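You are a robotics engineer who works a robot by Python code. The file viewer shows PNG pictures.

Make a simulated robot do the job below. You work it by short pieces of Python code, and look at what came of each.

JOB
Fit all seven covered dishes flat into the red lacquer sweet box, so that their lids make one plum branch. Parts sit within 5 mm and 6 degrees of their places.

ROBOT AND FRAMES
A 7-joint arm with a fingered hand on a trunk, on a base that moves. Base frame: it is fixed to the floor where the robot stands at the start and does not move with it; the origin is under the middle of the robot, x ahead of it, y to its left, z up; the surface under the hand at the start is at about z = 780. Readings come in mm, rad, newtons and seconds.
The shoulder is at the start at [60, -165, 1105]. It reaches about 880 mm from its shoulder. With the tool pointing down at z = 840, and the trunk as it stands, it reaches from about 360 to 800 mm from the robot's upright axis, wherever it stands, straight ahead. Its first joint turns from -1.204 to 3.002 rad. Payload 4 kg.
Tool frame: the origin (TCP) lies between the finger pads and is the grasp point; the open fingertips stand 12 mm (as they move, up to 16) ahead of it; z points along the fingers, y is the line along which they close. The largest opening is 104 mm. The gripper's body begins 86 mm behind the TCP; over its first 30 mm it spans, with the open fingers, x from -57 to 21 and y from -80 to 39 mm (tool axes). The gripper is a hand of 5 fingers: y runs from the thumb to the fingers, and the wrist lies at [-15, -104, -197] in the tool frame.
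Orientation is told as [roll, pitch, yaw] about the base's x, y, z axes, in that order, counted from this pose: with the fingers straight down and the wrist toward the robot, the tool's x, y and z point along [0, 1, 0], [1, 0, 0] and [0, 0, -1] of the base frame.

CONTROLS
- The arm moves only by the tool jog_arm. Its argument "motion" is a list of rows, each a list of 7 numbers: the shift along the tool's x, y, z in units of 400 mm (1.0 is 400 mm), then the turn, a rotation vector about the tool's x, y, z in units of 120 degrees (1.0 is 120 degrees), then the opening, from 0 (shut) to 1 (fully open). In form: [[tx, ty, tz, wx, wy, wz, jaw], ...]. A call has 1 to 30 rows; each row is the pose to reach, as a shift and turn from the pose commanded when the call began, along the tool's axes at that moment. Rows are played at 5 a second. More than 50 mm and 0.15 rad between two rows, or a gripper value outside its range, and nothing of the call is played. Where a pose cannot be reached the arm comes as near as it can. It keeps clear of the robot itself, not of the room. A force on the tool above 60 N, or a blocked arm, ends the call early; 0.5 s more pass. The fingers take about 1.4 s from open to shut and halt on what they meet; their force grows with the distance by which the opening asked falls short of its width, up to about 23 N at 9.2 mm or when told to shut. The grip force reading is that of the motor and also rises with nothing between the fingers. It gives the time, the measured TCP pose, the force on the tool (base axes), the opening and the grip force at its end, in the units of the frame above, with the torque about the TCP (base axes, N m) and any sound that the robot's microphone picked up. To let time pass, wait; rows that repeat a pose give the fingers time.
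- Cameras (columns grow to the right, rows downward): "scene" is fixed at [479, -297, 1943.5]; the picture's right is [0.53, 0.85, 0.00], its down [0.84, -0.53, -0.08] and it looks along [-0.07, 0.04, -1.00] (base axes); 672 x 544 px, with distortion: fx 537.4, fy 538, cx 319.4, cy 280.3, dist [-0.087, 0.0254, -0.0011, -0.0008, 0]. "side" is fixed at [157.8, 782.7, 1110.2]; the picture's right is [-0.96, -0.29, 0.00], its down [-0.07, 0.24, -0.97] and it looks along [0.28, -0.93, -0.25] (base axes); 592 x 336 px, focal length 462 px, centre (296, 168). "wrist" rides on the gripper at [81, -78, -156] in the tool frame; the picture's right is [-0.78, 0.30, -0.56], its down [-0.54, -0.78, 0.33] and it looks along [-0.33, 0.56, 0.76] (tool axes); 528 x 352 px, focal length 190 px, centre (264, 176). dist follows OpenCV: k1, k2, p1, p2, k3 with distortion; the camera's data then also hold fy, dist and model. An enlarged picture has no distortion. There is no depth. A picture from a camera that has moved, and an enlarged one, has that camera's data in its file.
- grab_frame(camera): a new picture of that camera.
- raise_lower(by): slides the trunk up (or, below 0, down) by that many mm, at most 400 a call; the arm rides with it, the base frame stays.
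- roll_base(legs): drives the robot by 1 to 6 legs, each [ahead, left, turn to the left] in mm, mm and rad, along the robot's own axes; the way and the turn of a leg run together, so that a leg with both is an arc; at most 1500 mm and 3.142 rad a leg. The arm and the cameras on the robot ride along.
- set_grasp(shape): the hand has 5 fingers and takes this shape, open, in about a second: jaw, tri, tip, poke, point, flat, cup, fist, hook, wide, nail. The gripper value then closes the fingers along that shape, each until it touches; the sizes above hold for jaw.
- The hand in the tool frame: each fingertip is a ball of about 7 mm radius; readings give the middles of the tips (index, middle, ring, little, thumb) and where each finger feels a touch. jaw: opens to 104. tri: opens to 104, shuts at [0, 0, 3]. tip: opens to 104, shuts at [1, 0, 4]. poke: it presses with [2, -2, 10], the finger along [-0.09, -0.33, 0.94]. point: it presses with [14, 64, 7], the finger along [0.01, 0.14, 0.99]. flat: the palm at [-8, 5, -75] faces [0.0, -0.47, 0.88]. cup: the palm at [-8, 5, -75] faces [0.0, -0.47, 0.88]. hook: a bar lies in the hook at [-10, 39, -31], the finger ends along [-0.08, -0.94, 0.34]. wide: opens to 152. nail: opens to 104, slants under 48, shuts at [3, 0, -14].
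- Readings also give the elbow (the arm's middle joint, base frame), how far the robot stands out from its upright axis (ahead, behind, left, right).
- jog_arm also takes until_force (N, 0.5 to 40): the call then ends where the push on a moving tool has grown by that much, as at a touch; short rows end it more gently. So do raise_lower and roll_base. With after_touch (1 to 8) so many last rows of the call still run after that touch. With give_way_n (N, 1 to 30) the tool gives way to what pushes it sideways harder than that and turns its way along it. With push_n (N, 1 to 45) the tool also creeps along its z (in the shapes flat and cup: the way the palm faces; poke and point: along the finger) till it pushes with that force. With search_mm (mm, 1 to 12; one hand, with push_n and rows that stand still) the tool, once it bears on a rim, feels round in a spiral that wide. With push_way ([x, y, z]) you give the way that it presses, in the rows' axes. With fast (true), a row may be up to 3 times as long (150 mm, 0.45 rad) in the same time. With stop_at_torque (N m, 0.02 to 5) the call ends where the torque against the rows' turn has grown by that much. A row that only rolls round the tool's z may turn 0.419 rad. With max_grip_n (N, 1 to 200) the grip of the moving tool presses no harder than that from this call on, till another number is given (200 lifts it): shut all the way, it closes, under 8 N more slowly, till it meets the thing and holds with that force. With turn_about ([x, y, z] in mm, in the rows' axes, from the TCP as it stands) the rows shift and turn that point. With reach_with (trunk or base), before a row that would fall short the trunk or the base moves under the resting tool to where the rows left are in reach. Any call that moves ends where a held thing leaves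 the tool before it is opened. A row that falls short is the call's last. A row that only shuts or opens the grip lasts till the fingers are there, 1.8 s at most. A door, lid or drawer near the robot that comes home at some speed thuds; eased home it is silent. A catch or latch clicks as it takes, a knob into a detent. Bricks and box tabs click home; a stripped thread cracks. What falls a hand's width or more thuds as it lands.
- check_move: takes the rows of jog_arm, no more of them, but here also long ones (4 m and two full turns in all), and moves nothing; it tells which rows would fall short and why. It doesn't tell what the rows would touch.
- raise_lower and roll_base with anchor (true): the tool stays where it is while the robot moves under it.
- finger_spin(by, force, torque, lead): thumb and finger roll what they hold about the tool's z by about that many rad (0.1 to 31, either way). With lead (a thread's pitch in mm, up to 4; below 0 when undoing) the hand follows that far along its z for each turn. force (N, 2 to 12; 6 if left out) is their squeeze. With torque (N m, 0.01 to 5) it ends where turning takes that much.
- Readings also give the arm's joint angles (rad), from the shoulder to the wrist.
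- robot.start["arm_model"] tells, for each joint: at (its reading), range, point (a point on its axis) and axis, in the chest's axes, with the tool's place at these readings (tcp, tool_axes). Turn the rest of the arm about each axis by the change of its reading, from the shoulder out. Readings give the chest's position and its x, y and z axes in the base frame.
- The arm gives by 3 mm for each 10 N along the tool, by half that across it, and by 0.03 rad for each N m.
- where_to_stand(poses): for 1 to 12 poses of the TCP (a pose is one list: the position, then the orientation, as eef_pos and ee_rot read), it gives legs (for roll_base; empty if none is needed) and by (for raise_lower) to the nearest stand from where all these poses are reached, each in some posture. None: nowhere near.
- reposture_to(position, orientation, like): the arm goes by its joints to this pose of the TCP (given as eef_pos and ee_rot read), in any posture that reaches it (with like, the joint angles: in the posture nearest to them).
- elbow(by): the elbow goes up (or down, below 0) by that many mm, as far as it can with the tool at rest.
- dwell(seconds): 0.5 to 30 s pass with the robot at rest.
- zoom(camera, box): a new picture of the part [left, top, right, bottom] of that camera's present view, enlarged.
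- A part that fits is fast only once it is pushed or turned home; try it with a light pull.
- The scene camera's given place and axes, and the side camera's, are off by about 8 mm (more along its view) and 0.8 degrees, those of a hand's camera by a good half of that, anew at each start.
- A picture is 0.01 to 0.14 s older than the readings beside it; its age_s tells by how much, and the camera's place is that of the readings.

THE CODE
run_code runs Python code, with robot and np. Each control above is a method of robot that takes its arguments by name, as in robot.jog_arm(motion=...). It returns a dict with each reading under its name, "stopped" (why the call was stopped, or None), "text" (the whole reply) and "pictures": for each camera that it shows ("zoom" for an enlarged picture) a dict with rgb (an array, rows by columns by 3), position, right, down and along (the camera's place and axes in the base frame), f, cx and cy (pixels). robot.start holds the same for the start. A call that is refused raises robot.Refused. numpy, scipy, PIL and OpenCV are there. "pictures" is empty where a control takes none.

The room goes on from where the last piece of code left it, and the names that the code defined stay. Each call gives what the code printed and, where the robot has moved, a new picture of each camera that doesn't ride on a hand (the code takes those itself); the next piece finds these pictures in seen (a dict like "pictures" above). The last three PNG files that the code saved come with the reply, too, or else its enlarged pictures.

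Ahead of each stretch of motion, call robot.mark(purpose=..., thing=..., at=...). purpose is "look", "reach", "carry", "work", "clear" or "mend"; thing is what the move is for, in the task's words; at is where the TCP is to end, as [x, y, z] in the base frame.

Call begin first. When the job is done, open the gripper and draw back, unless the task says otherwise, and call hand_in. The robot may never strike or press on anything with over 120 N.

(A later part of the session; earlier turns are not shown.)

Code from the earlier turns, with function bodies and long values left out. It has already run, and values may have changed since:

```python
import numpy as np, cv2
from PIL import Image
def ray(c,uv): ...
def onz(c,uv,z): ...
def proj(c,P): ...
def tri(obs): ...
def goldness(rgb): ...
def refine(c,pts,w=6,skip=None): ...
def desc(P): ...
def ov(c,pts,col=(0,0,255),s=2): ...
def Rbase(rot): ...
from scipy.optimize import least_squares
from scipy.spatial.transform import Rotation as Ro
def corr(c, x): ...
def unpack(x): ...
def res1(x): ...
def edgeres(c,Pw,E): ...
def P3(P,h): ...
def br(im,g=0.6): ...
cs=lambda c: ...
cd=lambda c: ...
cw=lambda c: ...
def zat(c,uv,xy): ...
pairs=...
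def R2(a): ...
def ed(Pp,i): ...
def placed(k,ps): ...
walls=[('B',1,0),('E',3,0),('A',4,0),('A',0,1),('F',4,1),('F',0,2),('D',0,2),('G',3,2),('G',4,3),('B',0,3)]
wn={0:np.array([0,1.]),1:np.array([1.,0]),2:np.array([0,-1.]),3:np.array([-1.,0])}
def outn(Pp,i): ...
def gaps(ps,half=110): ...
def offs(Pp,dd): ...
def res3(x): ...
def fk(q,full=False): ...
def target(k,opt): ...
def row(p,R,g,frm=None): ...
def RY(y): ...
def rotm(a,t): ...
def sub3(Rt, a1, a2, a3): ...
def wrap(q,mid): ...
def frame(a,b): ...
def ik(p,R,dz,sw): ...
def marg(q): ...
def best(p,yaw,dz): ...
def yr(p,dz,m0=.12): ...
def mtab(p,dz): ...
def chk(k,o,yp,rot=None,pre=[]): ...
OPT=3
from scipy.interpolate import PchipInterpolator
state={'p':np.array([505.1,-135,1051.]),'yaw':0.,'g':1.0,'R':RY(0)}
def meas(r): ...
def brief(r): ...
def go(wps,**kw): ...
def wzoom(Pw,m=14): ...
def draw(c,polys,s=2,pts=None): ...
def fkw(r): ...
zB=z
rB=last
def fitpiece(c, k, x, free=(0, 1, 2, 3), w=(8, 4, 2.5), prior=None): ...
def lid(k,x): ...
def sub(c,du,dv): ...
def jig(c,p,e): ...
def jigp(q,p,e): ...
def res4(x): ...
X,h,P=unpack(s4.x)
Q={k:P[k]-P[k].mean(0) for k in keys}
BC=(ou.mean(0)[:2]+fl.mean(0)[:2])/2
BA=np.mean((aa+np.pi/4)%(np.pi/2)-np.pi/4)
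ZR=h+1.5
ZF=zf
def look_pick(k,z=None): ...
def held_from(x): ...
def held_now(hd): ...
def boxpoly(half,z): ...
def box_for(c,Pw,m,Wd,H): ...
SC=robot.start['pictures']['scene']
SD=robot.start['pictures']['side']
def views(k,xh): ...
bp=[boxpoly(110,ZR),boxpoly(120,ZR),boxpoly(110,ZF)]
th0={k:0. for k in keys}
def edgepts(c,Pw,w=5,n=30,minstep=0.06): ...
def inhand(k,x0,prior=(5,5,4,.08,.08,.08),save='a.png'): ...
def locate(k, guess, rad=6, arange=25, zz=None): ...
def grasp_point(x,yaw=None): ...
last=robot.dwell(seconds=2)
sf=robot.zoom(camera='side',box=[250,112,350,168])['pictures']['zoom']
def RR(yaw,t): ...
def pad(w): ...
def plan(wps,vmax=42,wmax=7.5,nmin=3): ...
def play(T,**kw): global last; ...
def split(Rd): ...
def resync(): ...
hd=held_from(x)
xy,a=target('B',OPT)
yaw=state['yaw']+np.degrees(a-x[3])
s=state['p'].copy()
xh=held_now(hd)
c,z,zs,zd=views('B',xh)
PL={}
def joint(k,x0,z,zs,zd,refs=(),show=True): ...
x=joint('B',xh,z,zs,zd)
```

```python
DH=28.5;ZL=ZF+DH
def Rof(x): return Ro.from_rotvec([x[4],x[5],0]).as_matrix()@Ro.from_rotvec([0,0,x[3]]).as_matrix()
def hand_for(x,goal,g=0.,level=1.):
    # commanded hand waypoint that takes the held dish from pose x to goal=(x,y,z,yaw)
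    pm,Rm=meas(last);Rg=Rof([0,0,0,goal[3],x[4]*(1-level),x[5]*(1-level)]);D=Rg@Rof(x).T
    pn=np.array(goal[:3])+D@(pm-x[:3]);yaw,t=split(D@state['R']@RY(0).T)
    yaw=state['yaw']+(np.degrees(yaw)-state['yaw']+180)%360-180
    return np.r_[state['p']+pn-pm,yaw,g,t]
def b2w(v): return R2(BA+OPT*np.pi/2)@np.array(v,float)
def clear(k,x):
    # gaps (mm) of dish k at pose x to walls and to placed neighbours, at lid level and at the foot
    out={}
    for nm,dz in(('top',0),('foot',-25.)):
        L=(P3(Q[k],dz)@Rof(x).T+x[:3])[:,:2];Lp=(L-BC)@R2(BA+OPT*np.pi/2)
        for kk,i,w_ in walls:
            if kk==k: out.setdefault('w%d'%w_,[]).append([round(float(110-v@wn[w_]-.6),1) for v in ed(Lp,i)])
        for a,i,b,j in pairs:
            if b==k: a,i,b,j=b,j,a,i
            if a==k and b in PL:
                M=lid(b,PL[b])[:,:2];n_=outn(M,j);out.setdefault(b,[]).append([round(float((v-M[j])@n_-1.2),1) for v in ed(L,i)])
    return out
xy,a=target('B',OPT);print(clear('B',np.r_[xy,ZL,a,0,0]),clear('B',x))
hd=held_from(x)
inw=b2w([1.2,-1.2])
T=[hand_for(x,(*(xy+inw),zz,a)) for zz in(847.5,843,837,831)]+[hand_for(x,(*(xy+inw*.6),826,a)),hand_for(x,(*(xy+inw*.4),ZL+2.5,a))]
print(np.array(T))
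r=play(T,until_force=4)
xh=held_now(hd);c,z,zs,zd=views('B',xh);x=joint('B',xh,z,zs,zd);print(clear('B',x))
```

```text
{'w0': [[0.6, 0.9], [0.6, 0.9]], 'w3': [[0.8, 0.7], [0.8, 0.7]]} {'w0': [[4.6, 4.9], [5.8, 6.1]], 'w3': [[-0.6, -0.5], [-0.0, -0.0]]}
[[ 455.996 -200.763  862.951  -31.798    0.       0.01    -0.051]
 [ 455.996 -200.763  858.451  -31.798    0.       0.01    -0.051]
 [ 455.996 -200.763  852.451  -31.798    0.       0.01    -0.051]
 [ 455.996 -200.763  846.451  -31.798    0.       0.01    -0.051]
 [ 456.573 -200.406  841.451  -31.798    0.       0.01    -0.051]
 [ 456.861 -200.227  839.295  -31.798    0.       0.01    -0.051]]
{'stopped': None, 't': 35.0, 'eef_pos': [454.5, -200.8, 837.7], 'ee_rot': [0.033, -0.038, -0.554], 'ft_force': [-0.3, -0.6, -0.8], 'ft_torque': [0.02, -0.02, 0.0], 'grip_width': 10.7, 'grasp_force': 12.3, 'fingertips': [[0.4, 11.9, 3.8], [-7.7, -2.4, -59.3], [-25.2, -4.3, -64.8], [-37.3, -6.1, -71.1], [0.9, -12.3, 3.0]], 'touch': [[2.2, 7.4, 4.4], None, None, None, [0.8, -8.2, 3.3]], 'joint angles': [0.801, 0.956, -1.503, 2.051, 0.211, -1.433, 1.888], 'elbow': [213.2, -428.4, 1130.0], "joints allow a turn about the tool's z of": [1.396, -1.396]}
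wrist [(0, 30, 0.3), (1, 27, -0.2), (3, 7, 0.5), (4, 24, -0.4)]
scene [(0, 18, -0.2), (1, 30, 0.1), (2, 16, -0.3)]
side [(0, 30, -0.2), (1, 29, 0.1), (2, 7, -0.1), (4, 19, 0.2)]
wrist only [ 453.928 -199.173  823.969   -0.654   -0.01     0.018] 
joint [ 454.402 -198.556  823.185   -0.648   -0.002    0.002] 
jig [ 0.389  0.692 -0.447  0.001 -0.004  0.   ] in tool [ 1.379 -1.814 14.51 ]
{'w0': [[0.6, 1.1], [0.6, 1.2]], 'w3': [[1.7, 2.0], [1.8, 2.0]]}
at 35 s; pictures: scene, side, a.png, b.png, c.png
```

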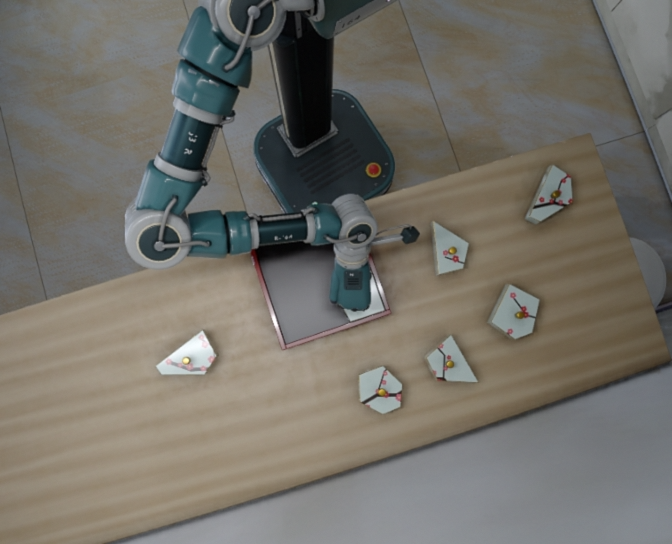

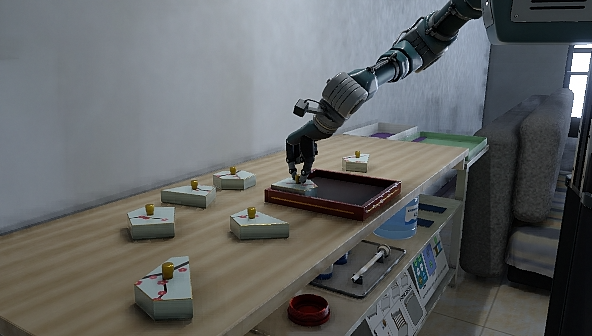

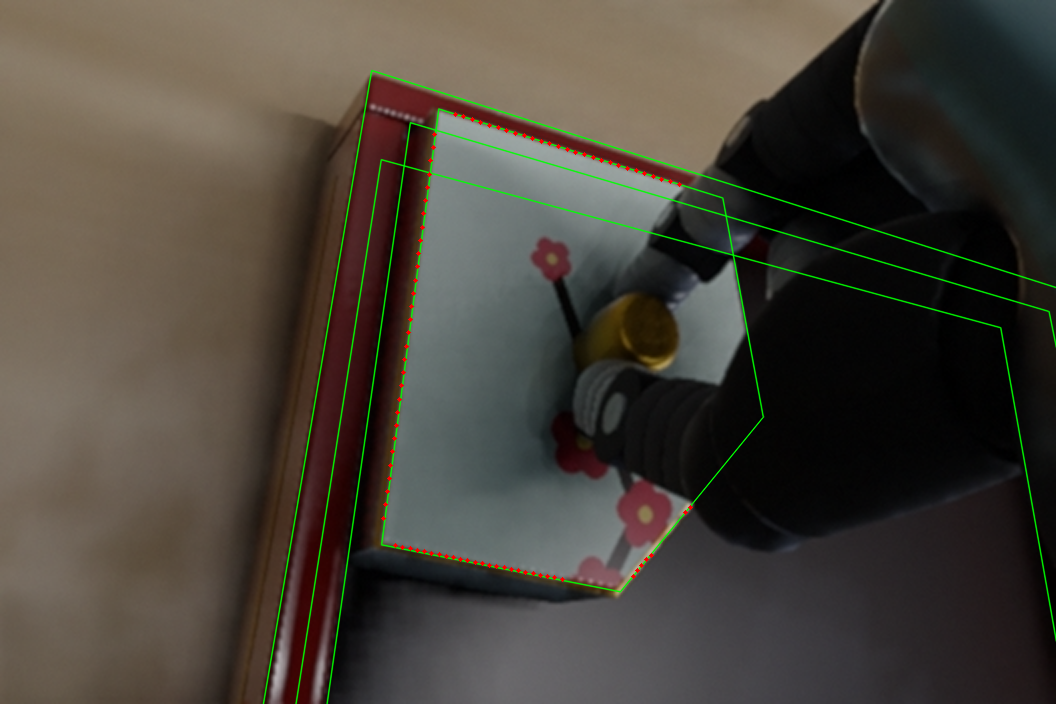

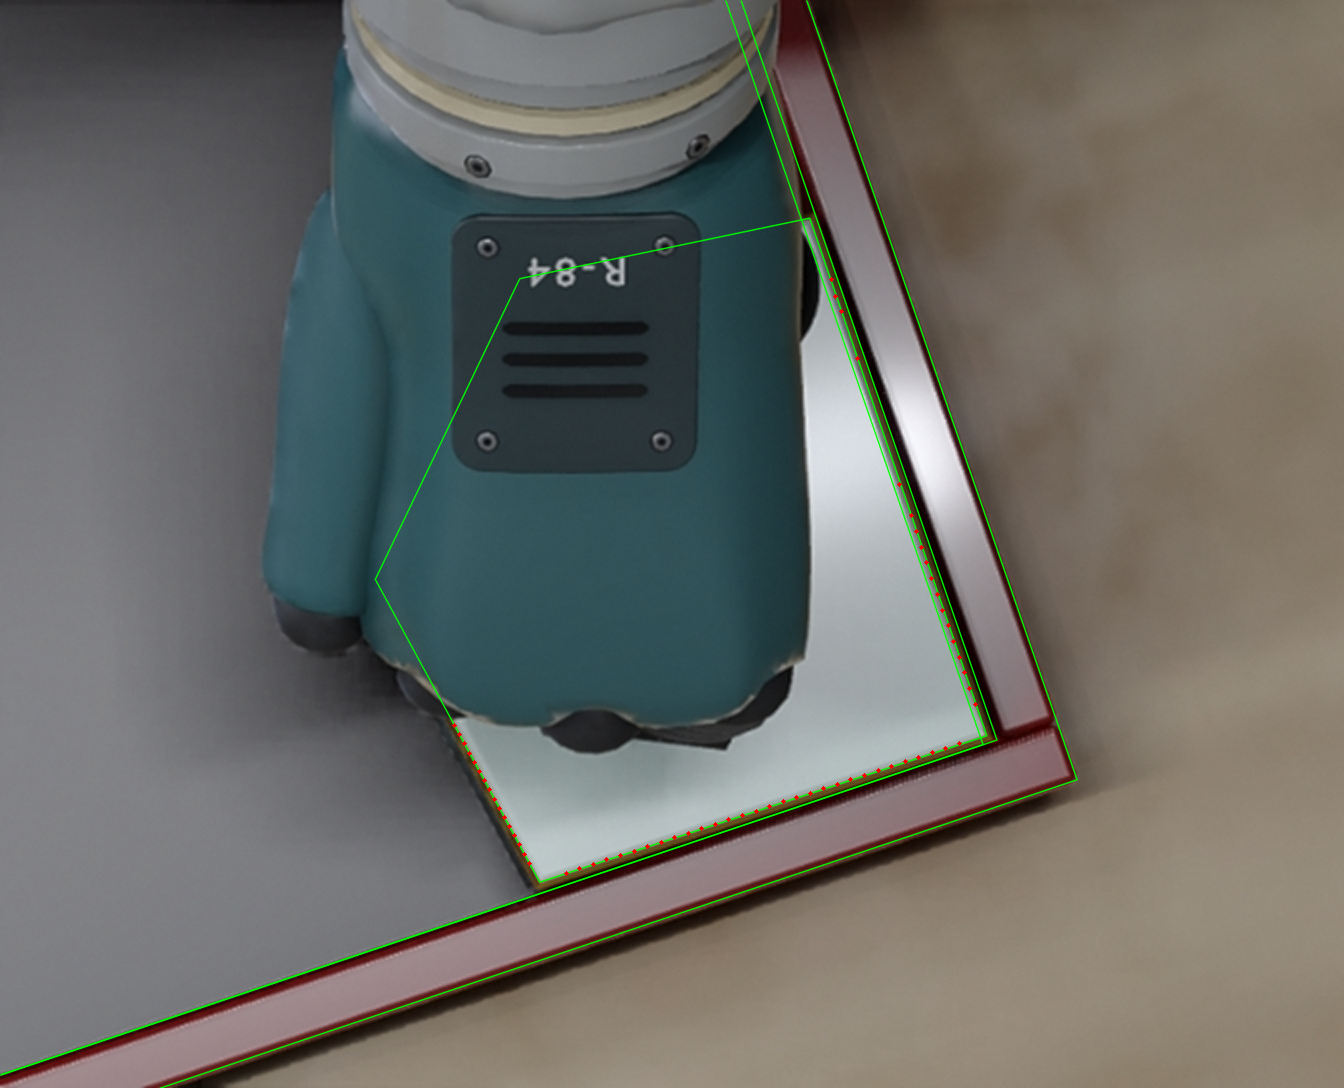

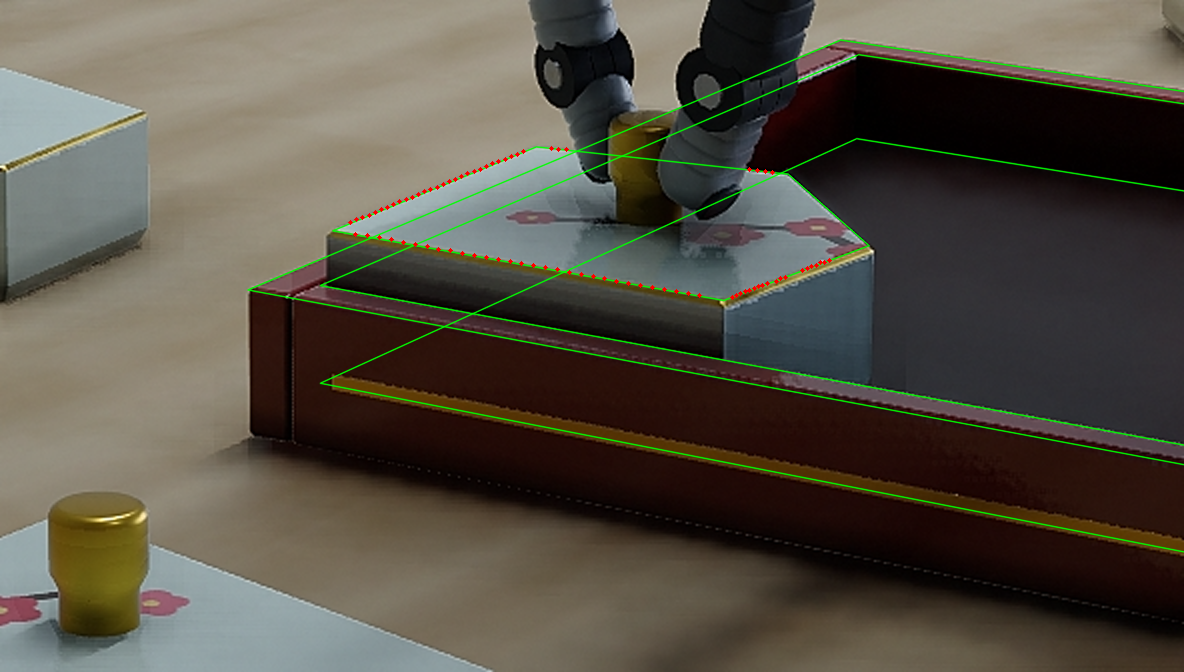

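```python
hd=held_from(x);outw=b2w([-.3,.2])
T=[hand_for(x,(*(xy+outw),zz,a),level=0) for zz in(ZL+1.2,ZL+.3,ZL-.8)]
r=play(T+[T[-1]]*2,until_force=3.5)
xh=held_now(hd);c,z,zs,zd=views('B',xh);x=joint('B',xh,z,zs,zd,show=False);print(clear('B',x))
```

```text
{'stopped': "stopped in row 4: the force on the tool changed by as much as was asked; the commanded pose now lies on the row's line, as far along as the tool got", 't': 36.3, 'eef_pos': [454.9, -199.6, 837.0], 'ee_rot': [0.033, -0.038, -0.554], 'ft_force': [-0.9, -0.3, 0.5], 'ft_torque': [0.0, 0.03, 0.01], 'grip_width': 10.9, 'grasp_force': 11.9, 'fingertips': [[0.4, 11.9, 3.8], [-7.7, -2.4, -59.3], [-25.2, -4.3, -64.8], [-37.3, -6.1, -71.1], [-0.4, -13.0, 3.4]], 'touch': [[0.9, 8.7, 4.0], None, None, None, [0.7, -8.5, 2.6]], 'joint angles': [0.803, 0.953, -1.499, 2.047, 0.213, -1.433, 1.887], 'elbow': [214.4, -431.9, 1131.3], "joints allow a turn about the tool's z of": [1.396, -1.396], 'stopped in row 4': "the force on the tool changed by as much as was asked; the commanded pose now lies on the row's line, as far along as the tool got"}
wrist [(0, 30, -0.0), (1, 28, 0.1), (4, 24, 0.0)]
scene [(0, 17, -0.2), (1, 30, 0.1), (2, 16, -0.3)]
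side [(0, 30, -0.1), (1, 29, -0.1), (2, 7, -0.0), (4, 23, 0.0)]
wrist only [ 455.726 -199.005  823.848   -0.643   -0.004   -0.011] 
joint [ 455.418 -197.928  823.115   -0.643   -0.001    0.   ] 
jig [-0.216  0.784 -1.442  0.     0.     0.   ] in tool [ 1.236 -0.966 13.907]
{'w0': [[-0.1, 0.1], [-0.1, 0.1]], 'w3': [[1.1, 0.9], [1.1, 0.9]]}
at 36 s; pictures: scene, side, 163_zoom.png, 164_zoom.png, 165_zoom.png
```

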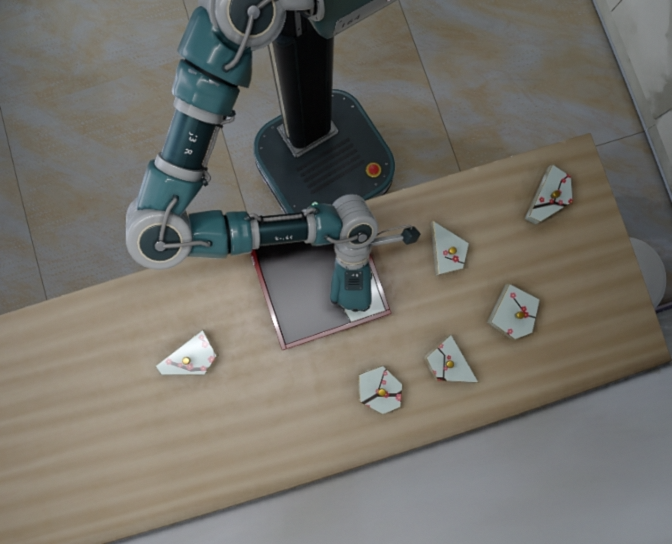

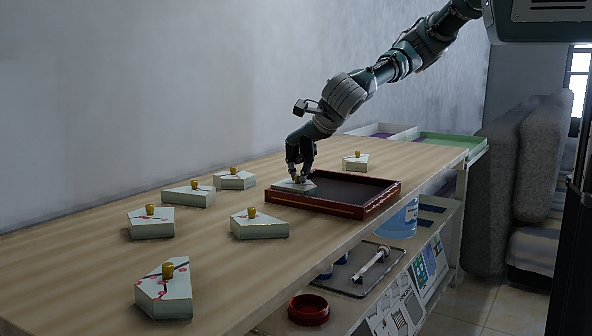

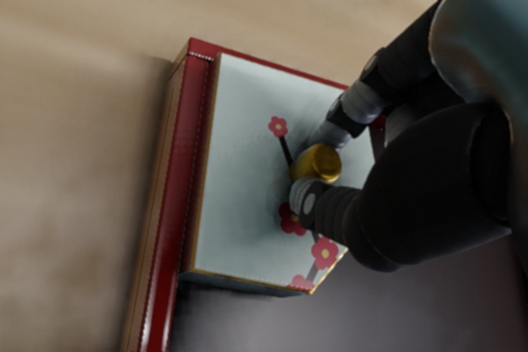

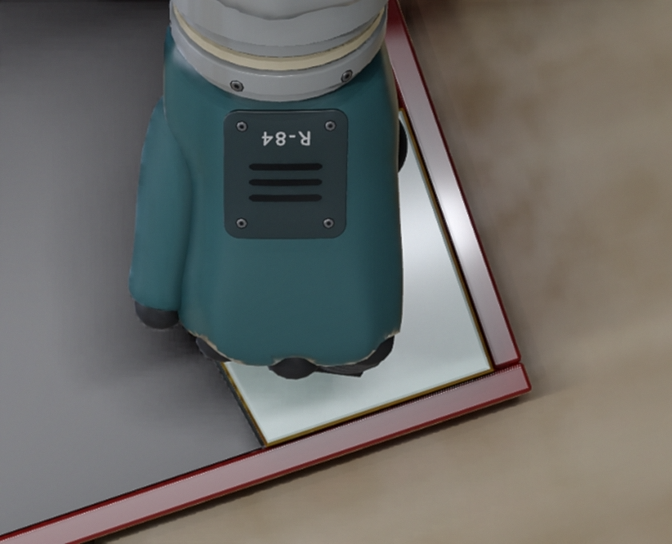

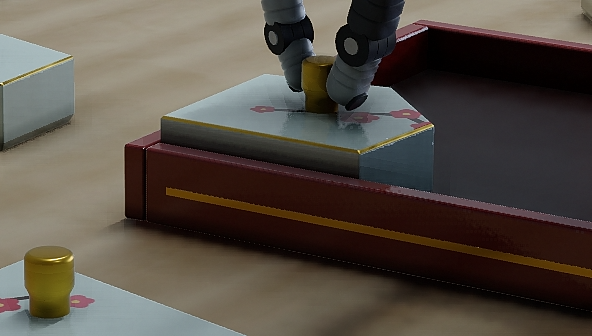

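```python
PL['B']=x.copy();ZL=x[2]
def pretilt(yaw): 
    y=np.radians(yaw);return .035*np.array([np.sin(y),-np.cos(y)])
def release_and_reach(k,yaw,name,prev,via=[]):
    state['p']=meas(last)[0];s=state['p'].copy();y=state['yaw'];t=state['t'].copy()
    robot.mark(purpose='clear',thing=prev,at=[s[0],s[1],s[2]+28])
    play([(*s,y,.3,*t)],max_grip_n=12)
    sk_=P[k].mean(0);robot.mark(purpose='reach',thing=name,at=[*sk_,826])
    d=sk_-s[:2];L=np.linalg.norm(d);u=d/L;pt=pretilt(yaw)
    wp=[(s[0],s[1],s[2]+22,y,.33,*t),(*(s[:2]+u*35),880,y+(yaw-y)*35/L,.36,*t)]+via+[(*(sk_-u*35),874,yaw-(yaw-y)*25/L,.36,*pt),(*sk_,850,yaw,.36,*pt)]
    return go(wp)
def see_table(k):
    return inhand(k,[*P[k].mean(0),h,th0[k],0,0],prior=(5,5,1.5,.05,.003,.003))
def see_placed(ks,show=True):
    z=None
    for k in ks:
        L=lid(k,PL[k]);zs=robot.zoom(camera='scene',box=box_for(cs(SC),L,14,672,544))['pictures']['zoom'];zd=robot.zoom(camera='side',box=box_for(cd(SD),L,14,592,336))['pictures']['zoom']
        x=PL[k].copy();x0=x.copy()
        for ww in(5,2.5):
            Es=edgepts(cs(zs),lid(k,x),w=ww);Ed=edgepts(cd(zd),lid(k,x),w=min(ww,3))
            f=lambda y:np.concatenate([q/.5/np.sqrt(len(q)/2) for q in edgeres(cs(zs),lid(k,y),Es)+edgeres(cd(zd),lid(k,y),Ed)]+[(y-x0)/[3,3,2,.05,.02,.02]])
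            x=least_squares(f,x,loss='soft_l1',x_scale=[1,1,1,.02,.02,.02]).x
        PL[k]=x;xy,a=target(k,OPT)
        print(k,x,'off',(x[:2]-xy).round(1),round(float(np.degrees((x[3]-a+np.pi)%(2*np.pi)-np.pi)),1),'edges',len(Es),len(Ed))
    for k in ks: print(' ',k,{a:b[0] for a,b in clear(k,PL[k]).items()})
    if show:
        zb=robot.zoom(camera='scene',box=[228,200,416,354])['pictures']['zoom']
        Image.fromarray(draw(cs(zb),[boxpoly(120,ZR)]+[lid(k,PL[k]) for k in PL])).save('b.png')
r=release_and_reach('A',-35,'long covered dish with the branch end','covered dish with the twig tip')
xk=see_table('A');see_placed(['B'])
```

```text
{'stopped': None, 't': 38.0, 'eef_pos': [455.0, -199.6, 837.0], 'ee_rot': [0.033, -0.038, -0.554], 'ft_force': [-0.3, 0.0, 0.2], 'mean force': [-0.22, -0.07, 0.24], 'ft_torque': [-0.02, -0.01, 0.01], 'grip_width': 29.3, 'grasp_force': 0.1, 'fingertips': [[-1.3, 23.1, 4.1], [-8.9, -4.0, -50.8], [-25.0, -6.6, -55.6], [-37.1, -8.0, -63.4], [0.1, -25.0, 3.0]], 'joint angles': [0.803, 0.953, -1.499, 2.047, 0.213, -1.433, 1.887], 'elbow': [214.7, -435.7, 1129.6], "joints allow a turn about the tool's z of": [1.396, -1.396]}
{'stopped': None, 't': 41.0, 'eef_pos': [381.9, -572.3, 852.1], 'ee_rot': [0.0, -0.037, -0.608], 'ft_force': [0.3, -0.3, -0.6], 'ft_torque': [0.01, 0.0, 0.0], 'grip_width': 34.1, 'grasp_force': 0.0, 'fingertips': [[-0.3, 25.6, 4.2], [-8.6, -3.8, -47.9], [-23.6, -7.1, -55.3], [-37.6, -9.0, -61.8], [0.6, -26.2, 3.5]], 'joint angles': [0.635, 1.637, -1.449, 1.669, 0.379, -0.436, 1.663], 'elbow': [60.2, -507.1, 1279.8], "joints allow a turn about the tool's z of": [2.618, -0.349]}
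dish [ 382.67  -572.887  813.337    0.005    0.002    0.001] in tool [-0.041 -0.467 38.772] [(0, 11, 0.2, 0.2), (1, 21, -0.2, 0.2), (2, 10, 0.4, 0.2), (3, 30, -0.2, 0.1)]
B [ 455.475 -197.862  823.034   -0.645   -0.001    0.   ] off [ 0.7 -0.3] -0.0 edges 5 4
  B {'w0': [-0.2, 0.1], 'w3': [0.9, 0.9]}
at 41 s; pictures: scene, side, a.png, b.png
```

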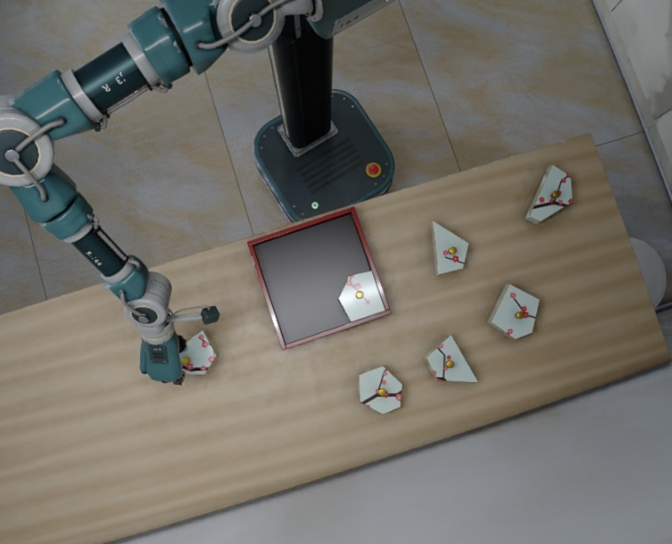

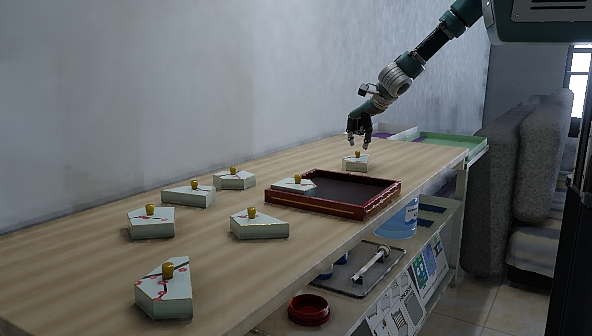

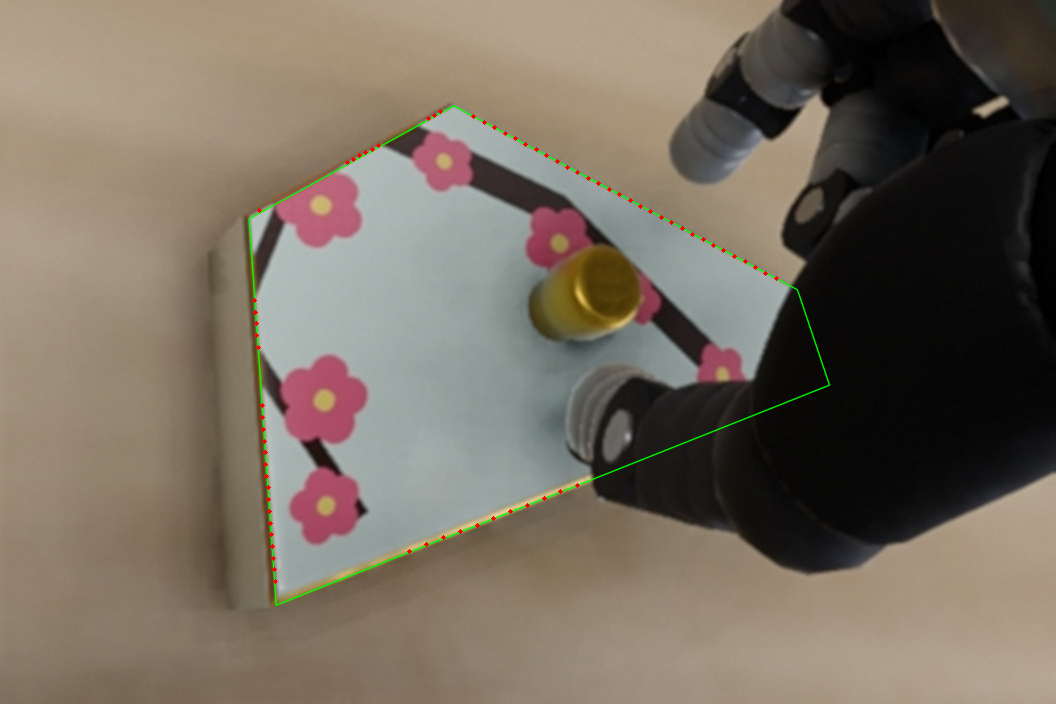

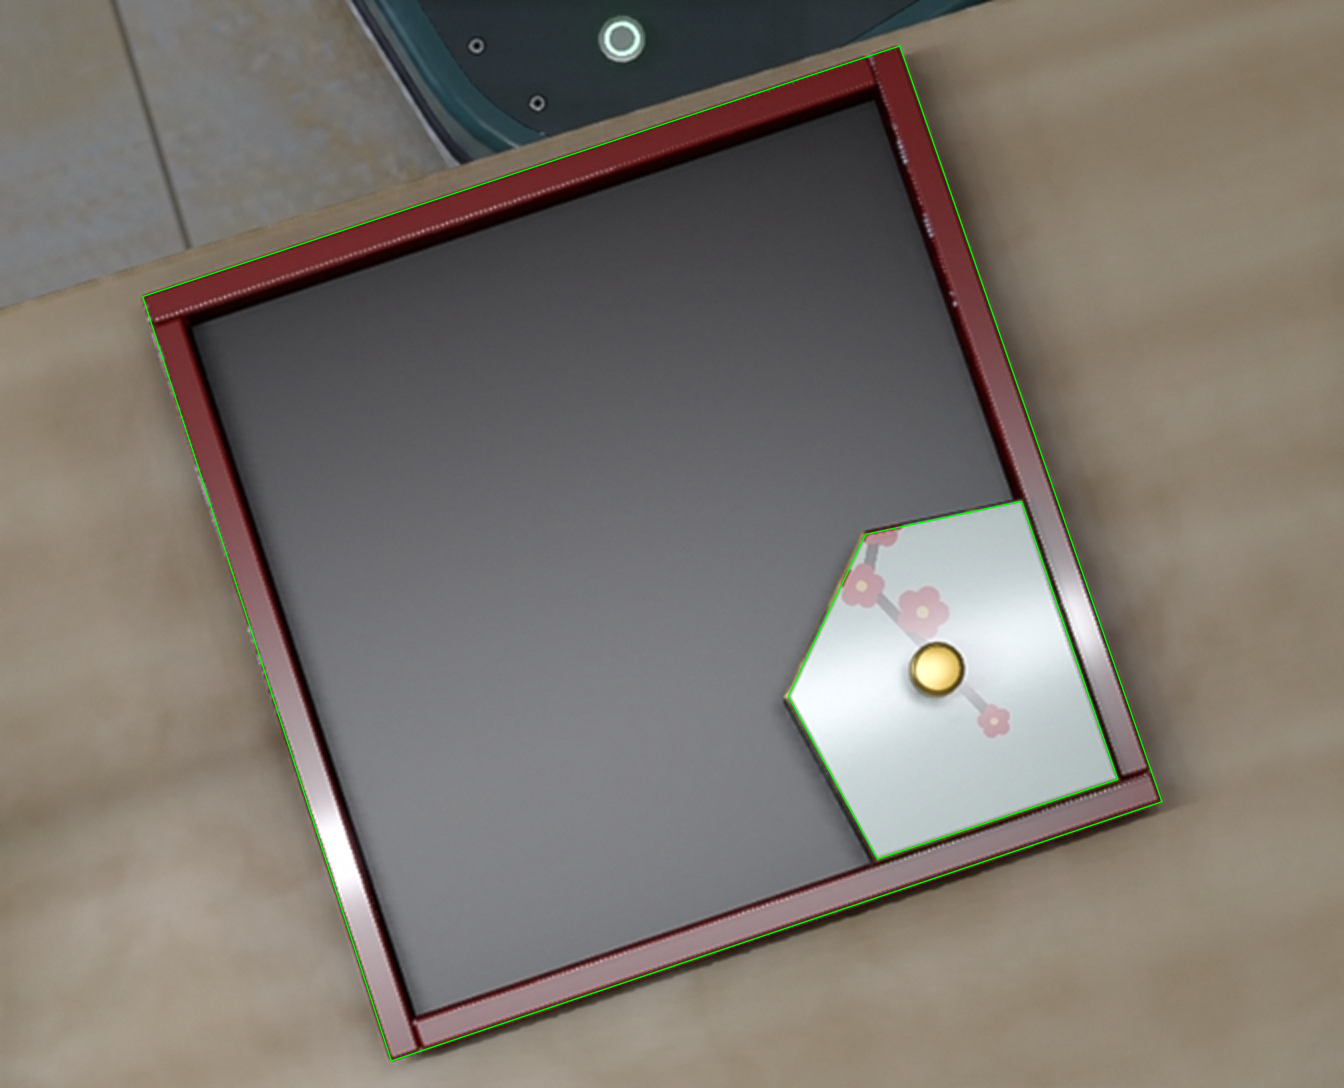

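```python
def pick(k,xk):
    c=cw(robot.grab_frame(camera='wrist')['pictures']['wrist'])
    zz=.6*xk[2]+.4*811.5;x=xk.copy();x[:3]=xk[:3]+(xk[:3]-c['position'])*(zz-xk[2])/(xk[2]-c['position'][2])
    gp=grasp_point(x);y=state['yaw'];t=state['t'];s=state['p'];print('grasp at',gp)
    play([(*(s[:2]*.3+gp[:2]*.7),s[2]-4,y,.36,*t),(*gp[:2],s[2]-11,y,.34,*t),(*gp[:2],gp[2]+6,y,.32,*t),(*gp[:2],gp[2]+1.5,y,.3,*t),(*gp,y,.3,*t)])
    x=inhand(k,x,prior=(5,5,1.5,.05,.003,.003),save=None)
    pm,Rm=meas(last);v=Rm.T@(x[:3]+[0,0,11]-pm)
    if abs(v[0]-.3)>1.8 or abs(v[1])>3 or not(1.2<v[2]<6): print('check first',v);return x,None
    play([(*gp,y,0,*t)],max_grip_n=12)
    x=inhand(k,x,prior=(5,5,1.5,.05,.005,.005))
    return x,held_from(x)
x,hd=pick('A',xk)
```

```text
grasp at [ 383.513 -573.775  825.302]
{'stopped': None, 't': 42.3, 'eef_pos': [383.0, -573.7, 826.3], 'ee_rot': [0.0, -0.039, -0.609], 'ft_force': [-0.3, -0.5, 0.2], 'ft_torque': [-0.03, 0.02, 0.03], 'grip_width': 30.2, 'grasp_force': 0.0, 'fingertips': [[0.2, 22.3, 4.4], [-8.6, -3.8, -47.9], [-23.6, -7.1, -55.3], [-37.6, -9.0, -61.8], [0.4, -24.5, 2.6]], 'joint angles': [0.616, 1.58, -1.471, 1.606, 0.288, -0.419, 1.752], 'elbow': [69.6, -503.9, 1264.4], "joints allow a turn about the tool's z of": [2.793, -0.349]}
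dish [ 382.747 -569.855  812.665    0.005    0.005    0.001] in tool [ 3.009 -2.937 13.53 ] [(0, 11, 0.1, 0.3), (1, 21, -0.2, 0.2), (2, 10, 0.4, 0.2), (3, 16, -0.3, 0.4)]
check first [ 3.009 -2.508  2.539]
at 42 s; pictures: scene, side, 178_zoom.png
```

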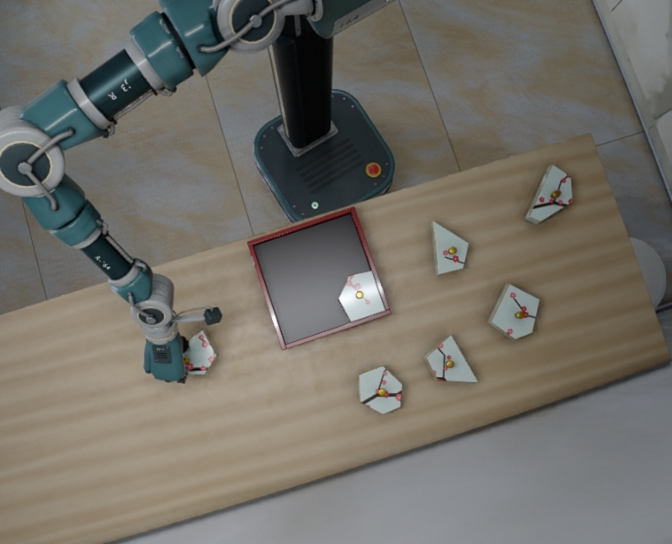

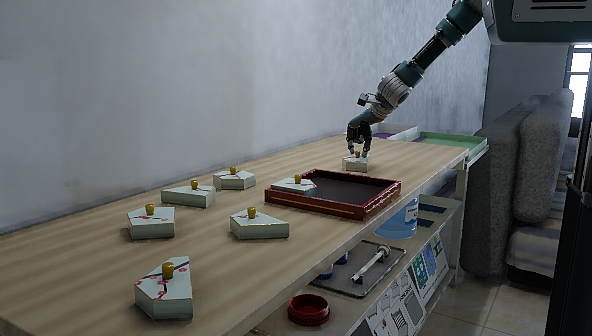

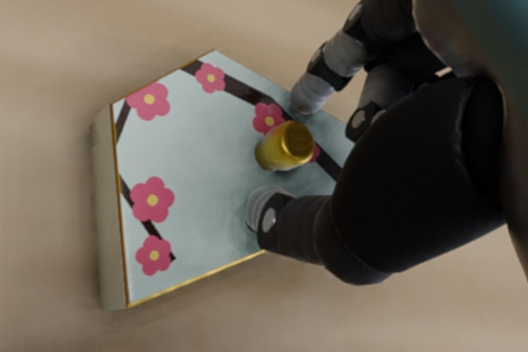

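```python
def camtool(c,r):
    pm,Rm=meas(r);return Rm.T@(c['position']-pm),Rm.T@np.array([c['right'],c['down'],c['along']]).T
c=robot.grab_frame(camera='wrist')['pictures']['wrist']
print(*camtool(c,last),c['age_s'],sep='\n')
print(*camtool(robot.start['pictures']['wrist'],robot.start),sep='\n')
print(*camtool(zB,rB),sep='\n')
print(fkw(last)[0],last['eef_pos'],last['text'])
pm,Rm=meas(last)
c2,z=wzoom(lid('A',x),m=8)
tp=pm+np.array(last['fingertips'])[[0,4]]@Rm.T
z=robot.zoom(camera='wrist',box=[205,160,320,237])['pictures']['zoom']
Image.fromarray(draw(cw(z),[lid('A',x)],pts=np.vstack([tp,x[:3],x[:3]+[0,0,11],x[:3]+[0,0,20]]))).save('a.png')
zd=robot.zoom(camera='side',box=[310,120,410,176])['pictures']['zoom']
Image.fromarray(draw(cd(zd),[P3(P['A'],h)],pts=tp)).save('b.png')
```

```text
[  82.921  -78.408 -155.475]
[[-0.775 -0.537 -0.334]
 [ 0.298 -0.776  0.555]
 [-0.557  0.331  0.762]]
0.046
[  81.828  -78.141 -152.803]
[[-0.776 -0.535 -0.334]
 [ 0.296 -0.776  0.557]
 [-0.558  0.333  0.76 ]]
[  81.338  -76.082 -154.229]
[[-0.777 -0.533 -0.335]
 [ 0.294 -0.778  0.555]
 [-0.557  0.333  0.761]]
[ 380.441 -572.121  829.944] [383.0, -573.7, 826.3] t: 42.3
eef_pos: [383.0, -573.7, 826.3]
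ee_rot: [0.0, -0.039, -0.609]
ft_force: [-0.3, -0.5, 0.2]
ft_torque: [-0.03, 0.02, 0.03]
grip_width: 30.2
grasp_force: 0.0
shape: tip
fingertips: [[0.2, 22.3, 4.4], [-8.6, -3.8, -47.9], [-23.6, -7.1, -55.3], [-37.6, -9.0, -61.8], [0.4, -24.5, 2.6]]
joint angles: [0.616, 1.58, -1.471, 1.606, 0.288, -0.419, 1.752]
elbow: [69.6, -503.9, 1264.4]
joints allow a turn about the tool's z of: [2.793, -0.349]
trunk travel left (down, up): [-772.0, 138.0]
robot x, y, heading: [0.9, 0.0, -0.002]
stands out: [427.0, 240.0, 240.0, 635.0]
chest position: [0.4, -6.2, 1277.5]
chest axes: [[1.0, 0.0, -0.001], [0.0, 1.0, 0.0044], [0.001, -0.0044, 1.0]]
at 42 s; pictures: a.png, b.png
```

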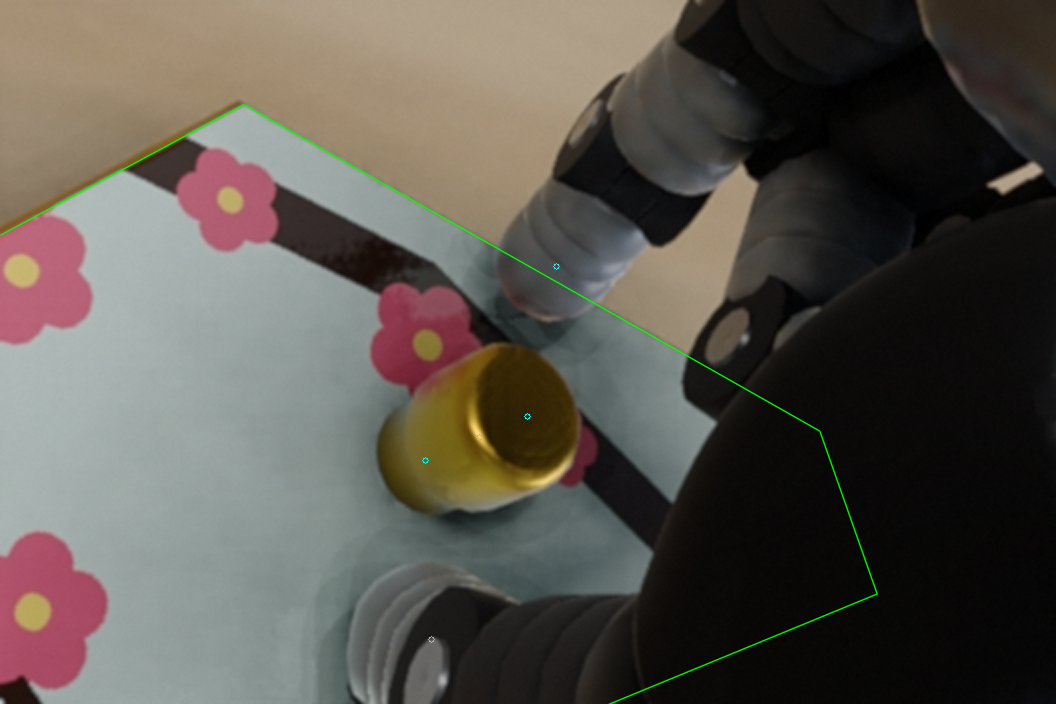

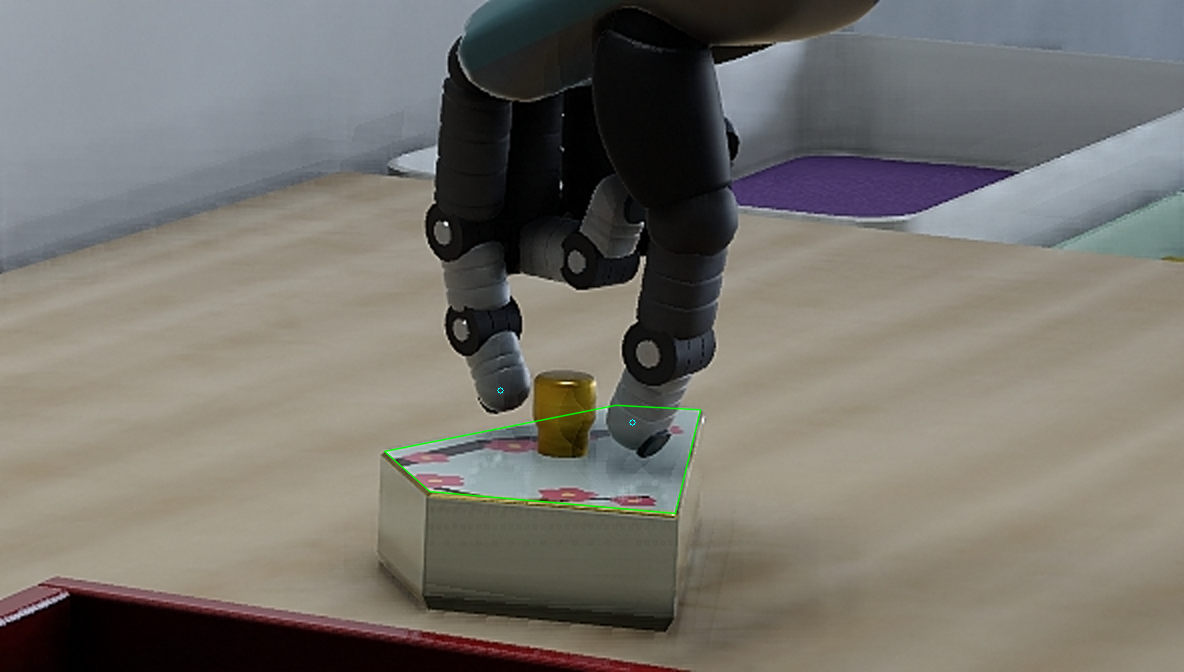

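```python
a1,a2=camtool(robot.start['pictures']['wrist'],robot.start),camtool(zB,rB)
CP=(a1[0]+a2[0])/2;U_,_,V_=np.linalg.svd(a1[1]+a2[1]);CA=U_@V_
def cw(c):
    pm,Rm=meas(last);d=dict(c);d['position']=pm+Rm@CP;d['right'],d['down'],d['along']=(Rm@CA).T
    return corr(d,X['wrist'])
x=inhand('A',x,prior=(5,5,1.5,.05,.003,.003),save=None)
def knob_in_tool(x):
    pm,Rm=meas(last);return Rm.T@(x[:3]+Rof(x)@[0,0,11]-pm)
v=knob_in_tool(x);print(v)
gp=state['p']+state['R']@np.array([v[0]-.3,v[1]+.3,0]);y=state['yaw'];t=state['t']
play([(*gp,y,.26,*t),(*gp,y,0,*t)],max_grip_n=12)
x0_=x.copy();x=inhand('A',x,prior=(5,5,1.5,.05,.005,.005));hd=held_from(x);print(knob_in_tool(x),x-x0_)
```

```text
dish [ 383.155 -571.796  811.206    0.       0.007    0.002] in tool [ 1.65  -1.55  15.046] [(0, 10, 0.1, 0.2), (1, 21, -0.2, 0.2), (2, 10, 0.3, 0.2), (3, 17, -0.3, 0.3)]
[ 1.603 -1.061  4.056]
{'stopped': None, 't': 44.2, 'eef_pos': [381.9, -570.6, 826.3], 'ee_rot': [0.002, -0.039, -0.609], 'ft_force': [-0.3, -0.6, -0.7], 'ft_torque': [-0.02, -0.04, -0.03], 'grip_width': 10.9, 'grasp_force': 12.0, 'fingertips': [[1.4, 11.6, 4.9], [-8.9, -3.8, -53.1], [-25.5, -6.2, -61.0], [-36.3, -7.3, -66.7], [1.1, -13.8, 2.8]], 'touch': [[1.6, 6.6, 4.1], None, None, None, [-0.2, -8.2, 3.1]], 'joint angles': [0.616, 1.578, -1.471, 1.611, 0.284, -0.424, 1.758], 'elbow': [72.6, -502.7, 1266.1], "joints allow a turn about the tool's z of": [2.793, -0.349]}
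dish [ 380.55  -568.993  811.41     0.012    0.009    0.004] in tool [ 0.516 -2.605 14.8  ] [(0, 14, 0.1, 0.2), (1, 21, -0.1, 0.2), (2, 10, 0.2, 0.1), (3, 15, -0.2, 0.2)]
[ 0.475 -2.084  3.813] [-2.605  2.803  0.205  0.012  0.003  0.002]
at 44 s; pictures: scene, side, a.png
```

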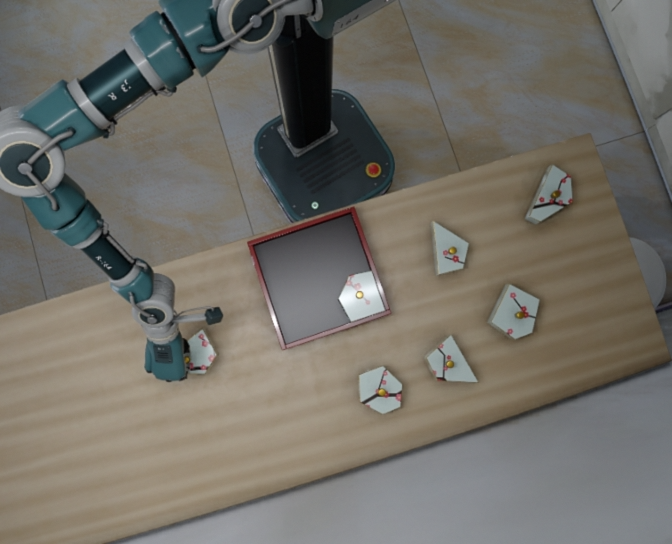

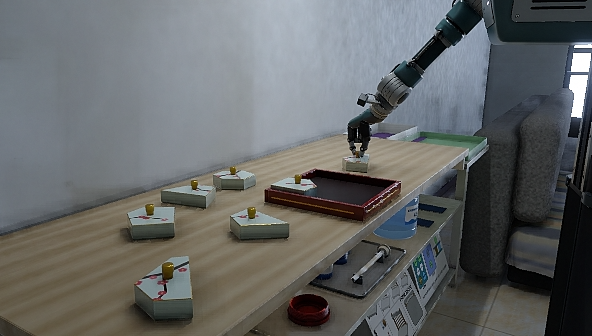

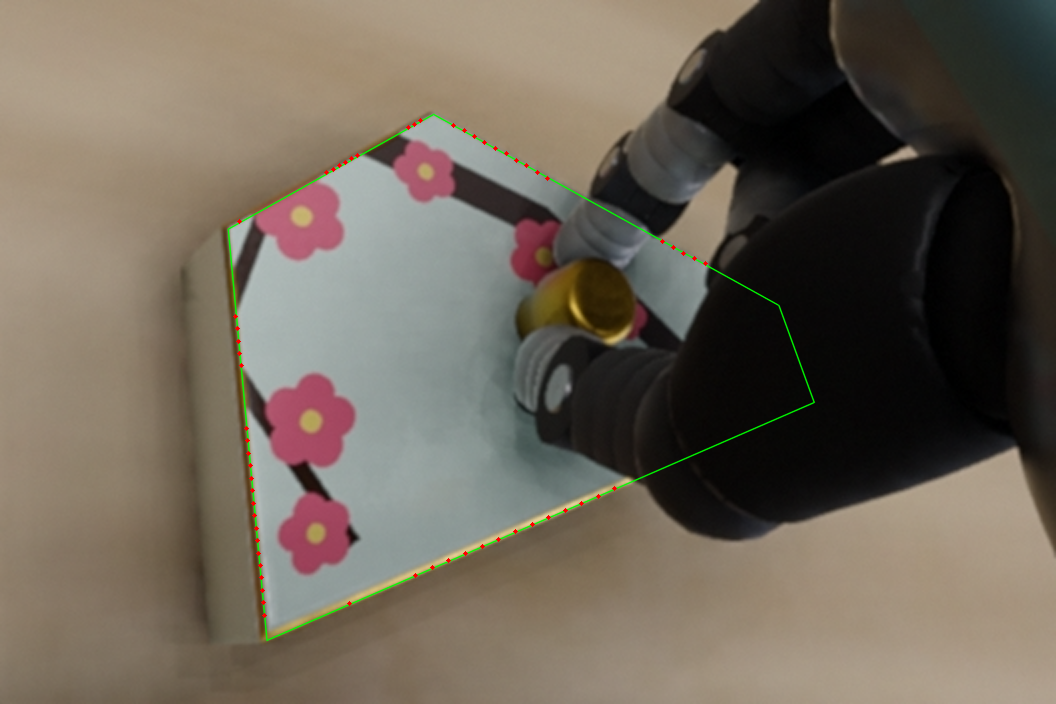

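```python
KT=np.array([.5,-1.8,0])
def carry(k,x,name,zc=874,zh=864,rot=None,via=None):
    global hd
    hd=held_from(x);xy,a=target(k,OPT);da=np.degrees(a-x[3]) if rot is None else rot
    y=state['yaw'];yaw=y+da;s=state['p'].copy();pm,Rm=meas(last)
    t0_=state['t'].copy();t1=R2(np.radians(da))@t0_
    end=xy-R2(np.radians(da))@(x[:2]-pm[:2])+(s-pm)[:2]
    robot.mark(purpose='carry',thing=name,at=[*xy,838])
    d=end-s[:2];L=np.linalg.norm(d);u=d/L;tt=lambda f:R2(np.radians(da*f))@t0_
    wp=[(*(s[:2]+u*2),s[2]+16,y,0,*t0_),(*(s[:2]+u*30),zc,y+da*.08,0,*tt(.08))]
    wp+=[(*(s[:2]+d*.5),zc,y+da*.52,0,*tt(.52))] if via is None else [(*via,y+da*.52,0,*tt(.52))]
    wp+=[(*(end-u*14),zc,y+da*.96,0,*tt(.96)),(*end,zh,yaw,0,*t1)]
    T=plan(wp,vmax=32,wmax=7)
    if len(T)>30: T=plan(wp,vmax=42,wmax=8)
    print(len(T),robot.check_move(motion=[row(t[:3],RR(t[3],t[5:]),0,state) for t in T])['text'].split('\nfingertips')[0])
    return play(T)
def look(k,refs=(),show=True):
    xh=held_now(hd);c,z,zs,zd=views(k,xh)
    rf=[(kk,wzoom(lid(kk,PL[kk]),m=8)[1]) for kk in refs]
    x=joint(k,xh,z,zs,zd,refs=rf,show=show);xy,a=target(k,OPT)
    print('off',x[:2]-xy,np.degrees((x[3]-a+np.pi)%(2*np.pi)-np.pi),clear(k,x));return x
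r=carry('A',x,'long covered dish with the branch end, into the far right corner of the sweet box')
x=look('A')
```

```text
14 every row is in reach
{'stopped': None, 't': 48.2, 'eef_pos': [408.0, -334.9, 865.2], 'ee_rot': [-0.005, -0.035, 0.611], 'ft_force': [0.3, -0.4, -0.4], 'ft_torque': [0.03, -0.02, -0.02], 'grip_width': 10.7, 'grasp_force': 12.4, 'fingertips': [[1.4, 11.6, 4.9], [-8.7, -1.7, -59.4], [-24.7, -4.6, -65.4], [-36.8, -4.6, -71.1], [1.1, -13.8, 2.8]], 'touch': [[0.7, 7.6, 3.3], None, None, None, [1.1, -9.6, 3.4]], 'joint angles': [0.408, 1.515, -1.075, 1.894, 1.573, -0.304, -0.417], 'elbow': [83.5, -506.9, 1245.3], "joints allow a turn about the tool's z of": [0.0, 0.0]}
wrist [(0, 20, 0.1), (1, 21, 0.0), (2, 6, 0.0)]
scene [(1, 22, -0.1), (2, 13, 0.2), (3, 11, -0.2), (4, 30, 0.2)]
side [(0, 15, 0.1), (1, 17, 0.1), (3, 30, -0.0), (4, 25, -0.1)]
wrist only [ 406.611 -335.15   849.589    1.24    -0.02    -0.002] 
joint [ 407.229 -335.202  848.73     1.243   -0.007    0.012] 
jig [ 0.669 -0.077 -0.1   -0.     0.     0.001] in tool [ 0.277 -1.38  16.431]
off [ 1.201 -0.531] 0.15374100825610867 {'w0': [[-0.5, -0.5], [-0.2, -0.3]], 'w1': [[0.8, 0.4], [0.5, 0.1]]}
at 48 s; pictures: scene, side, a.png, b.png, c.png
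```

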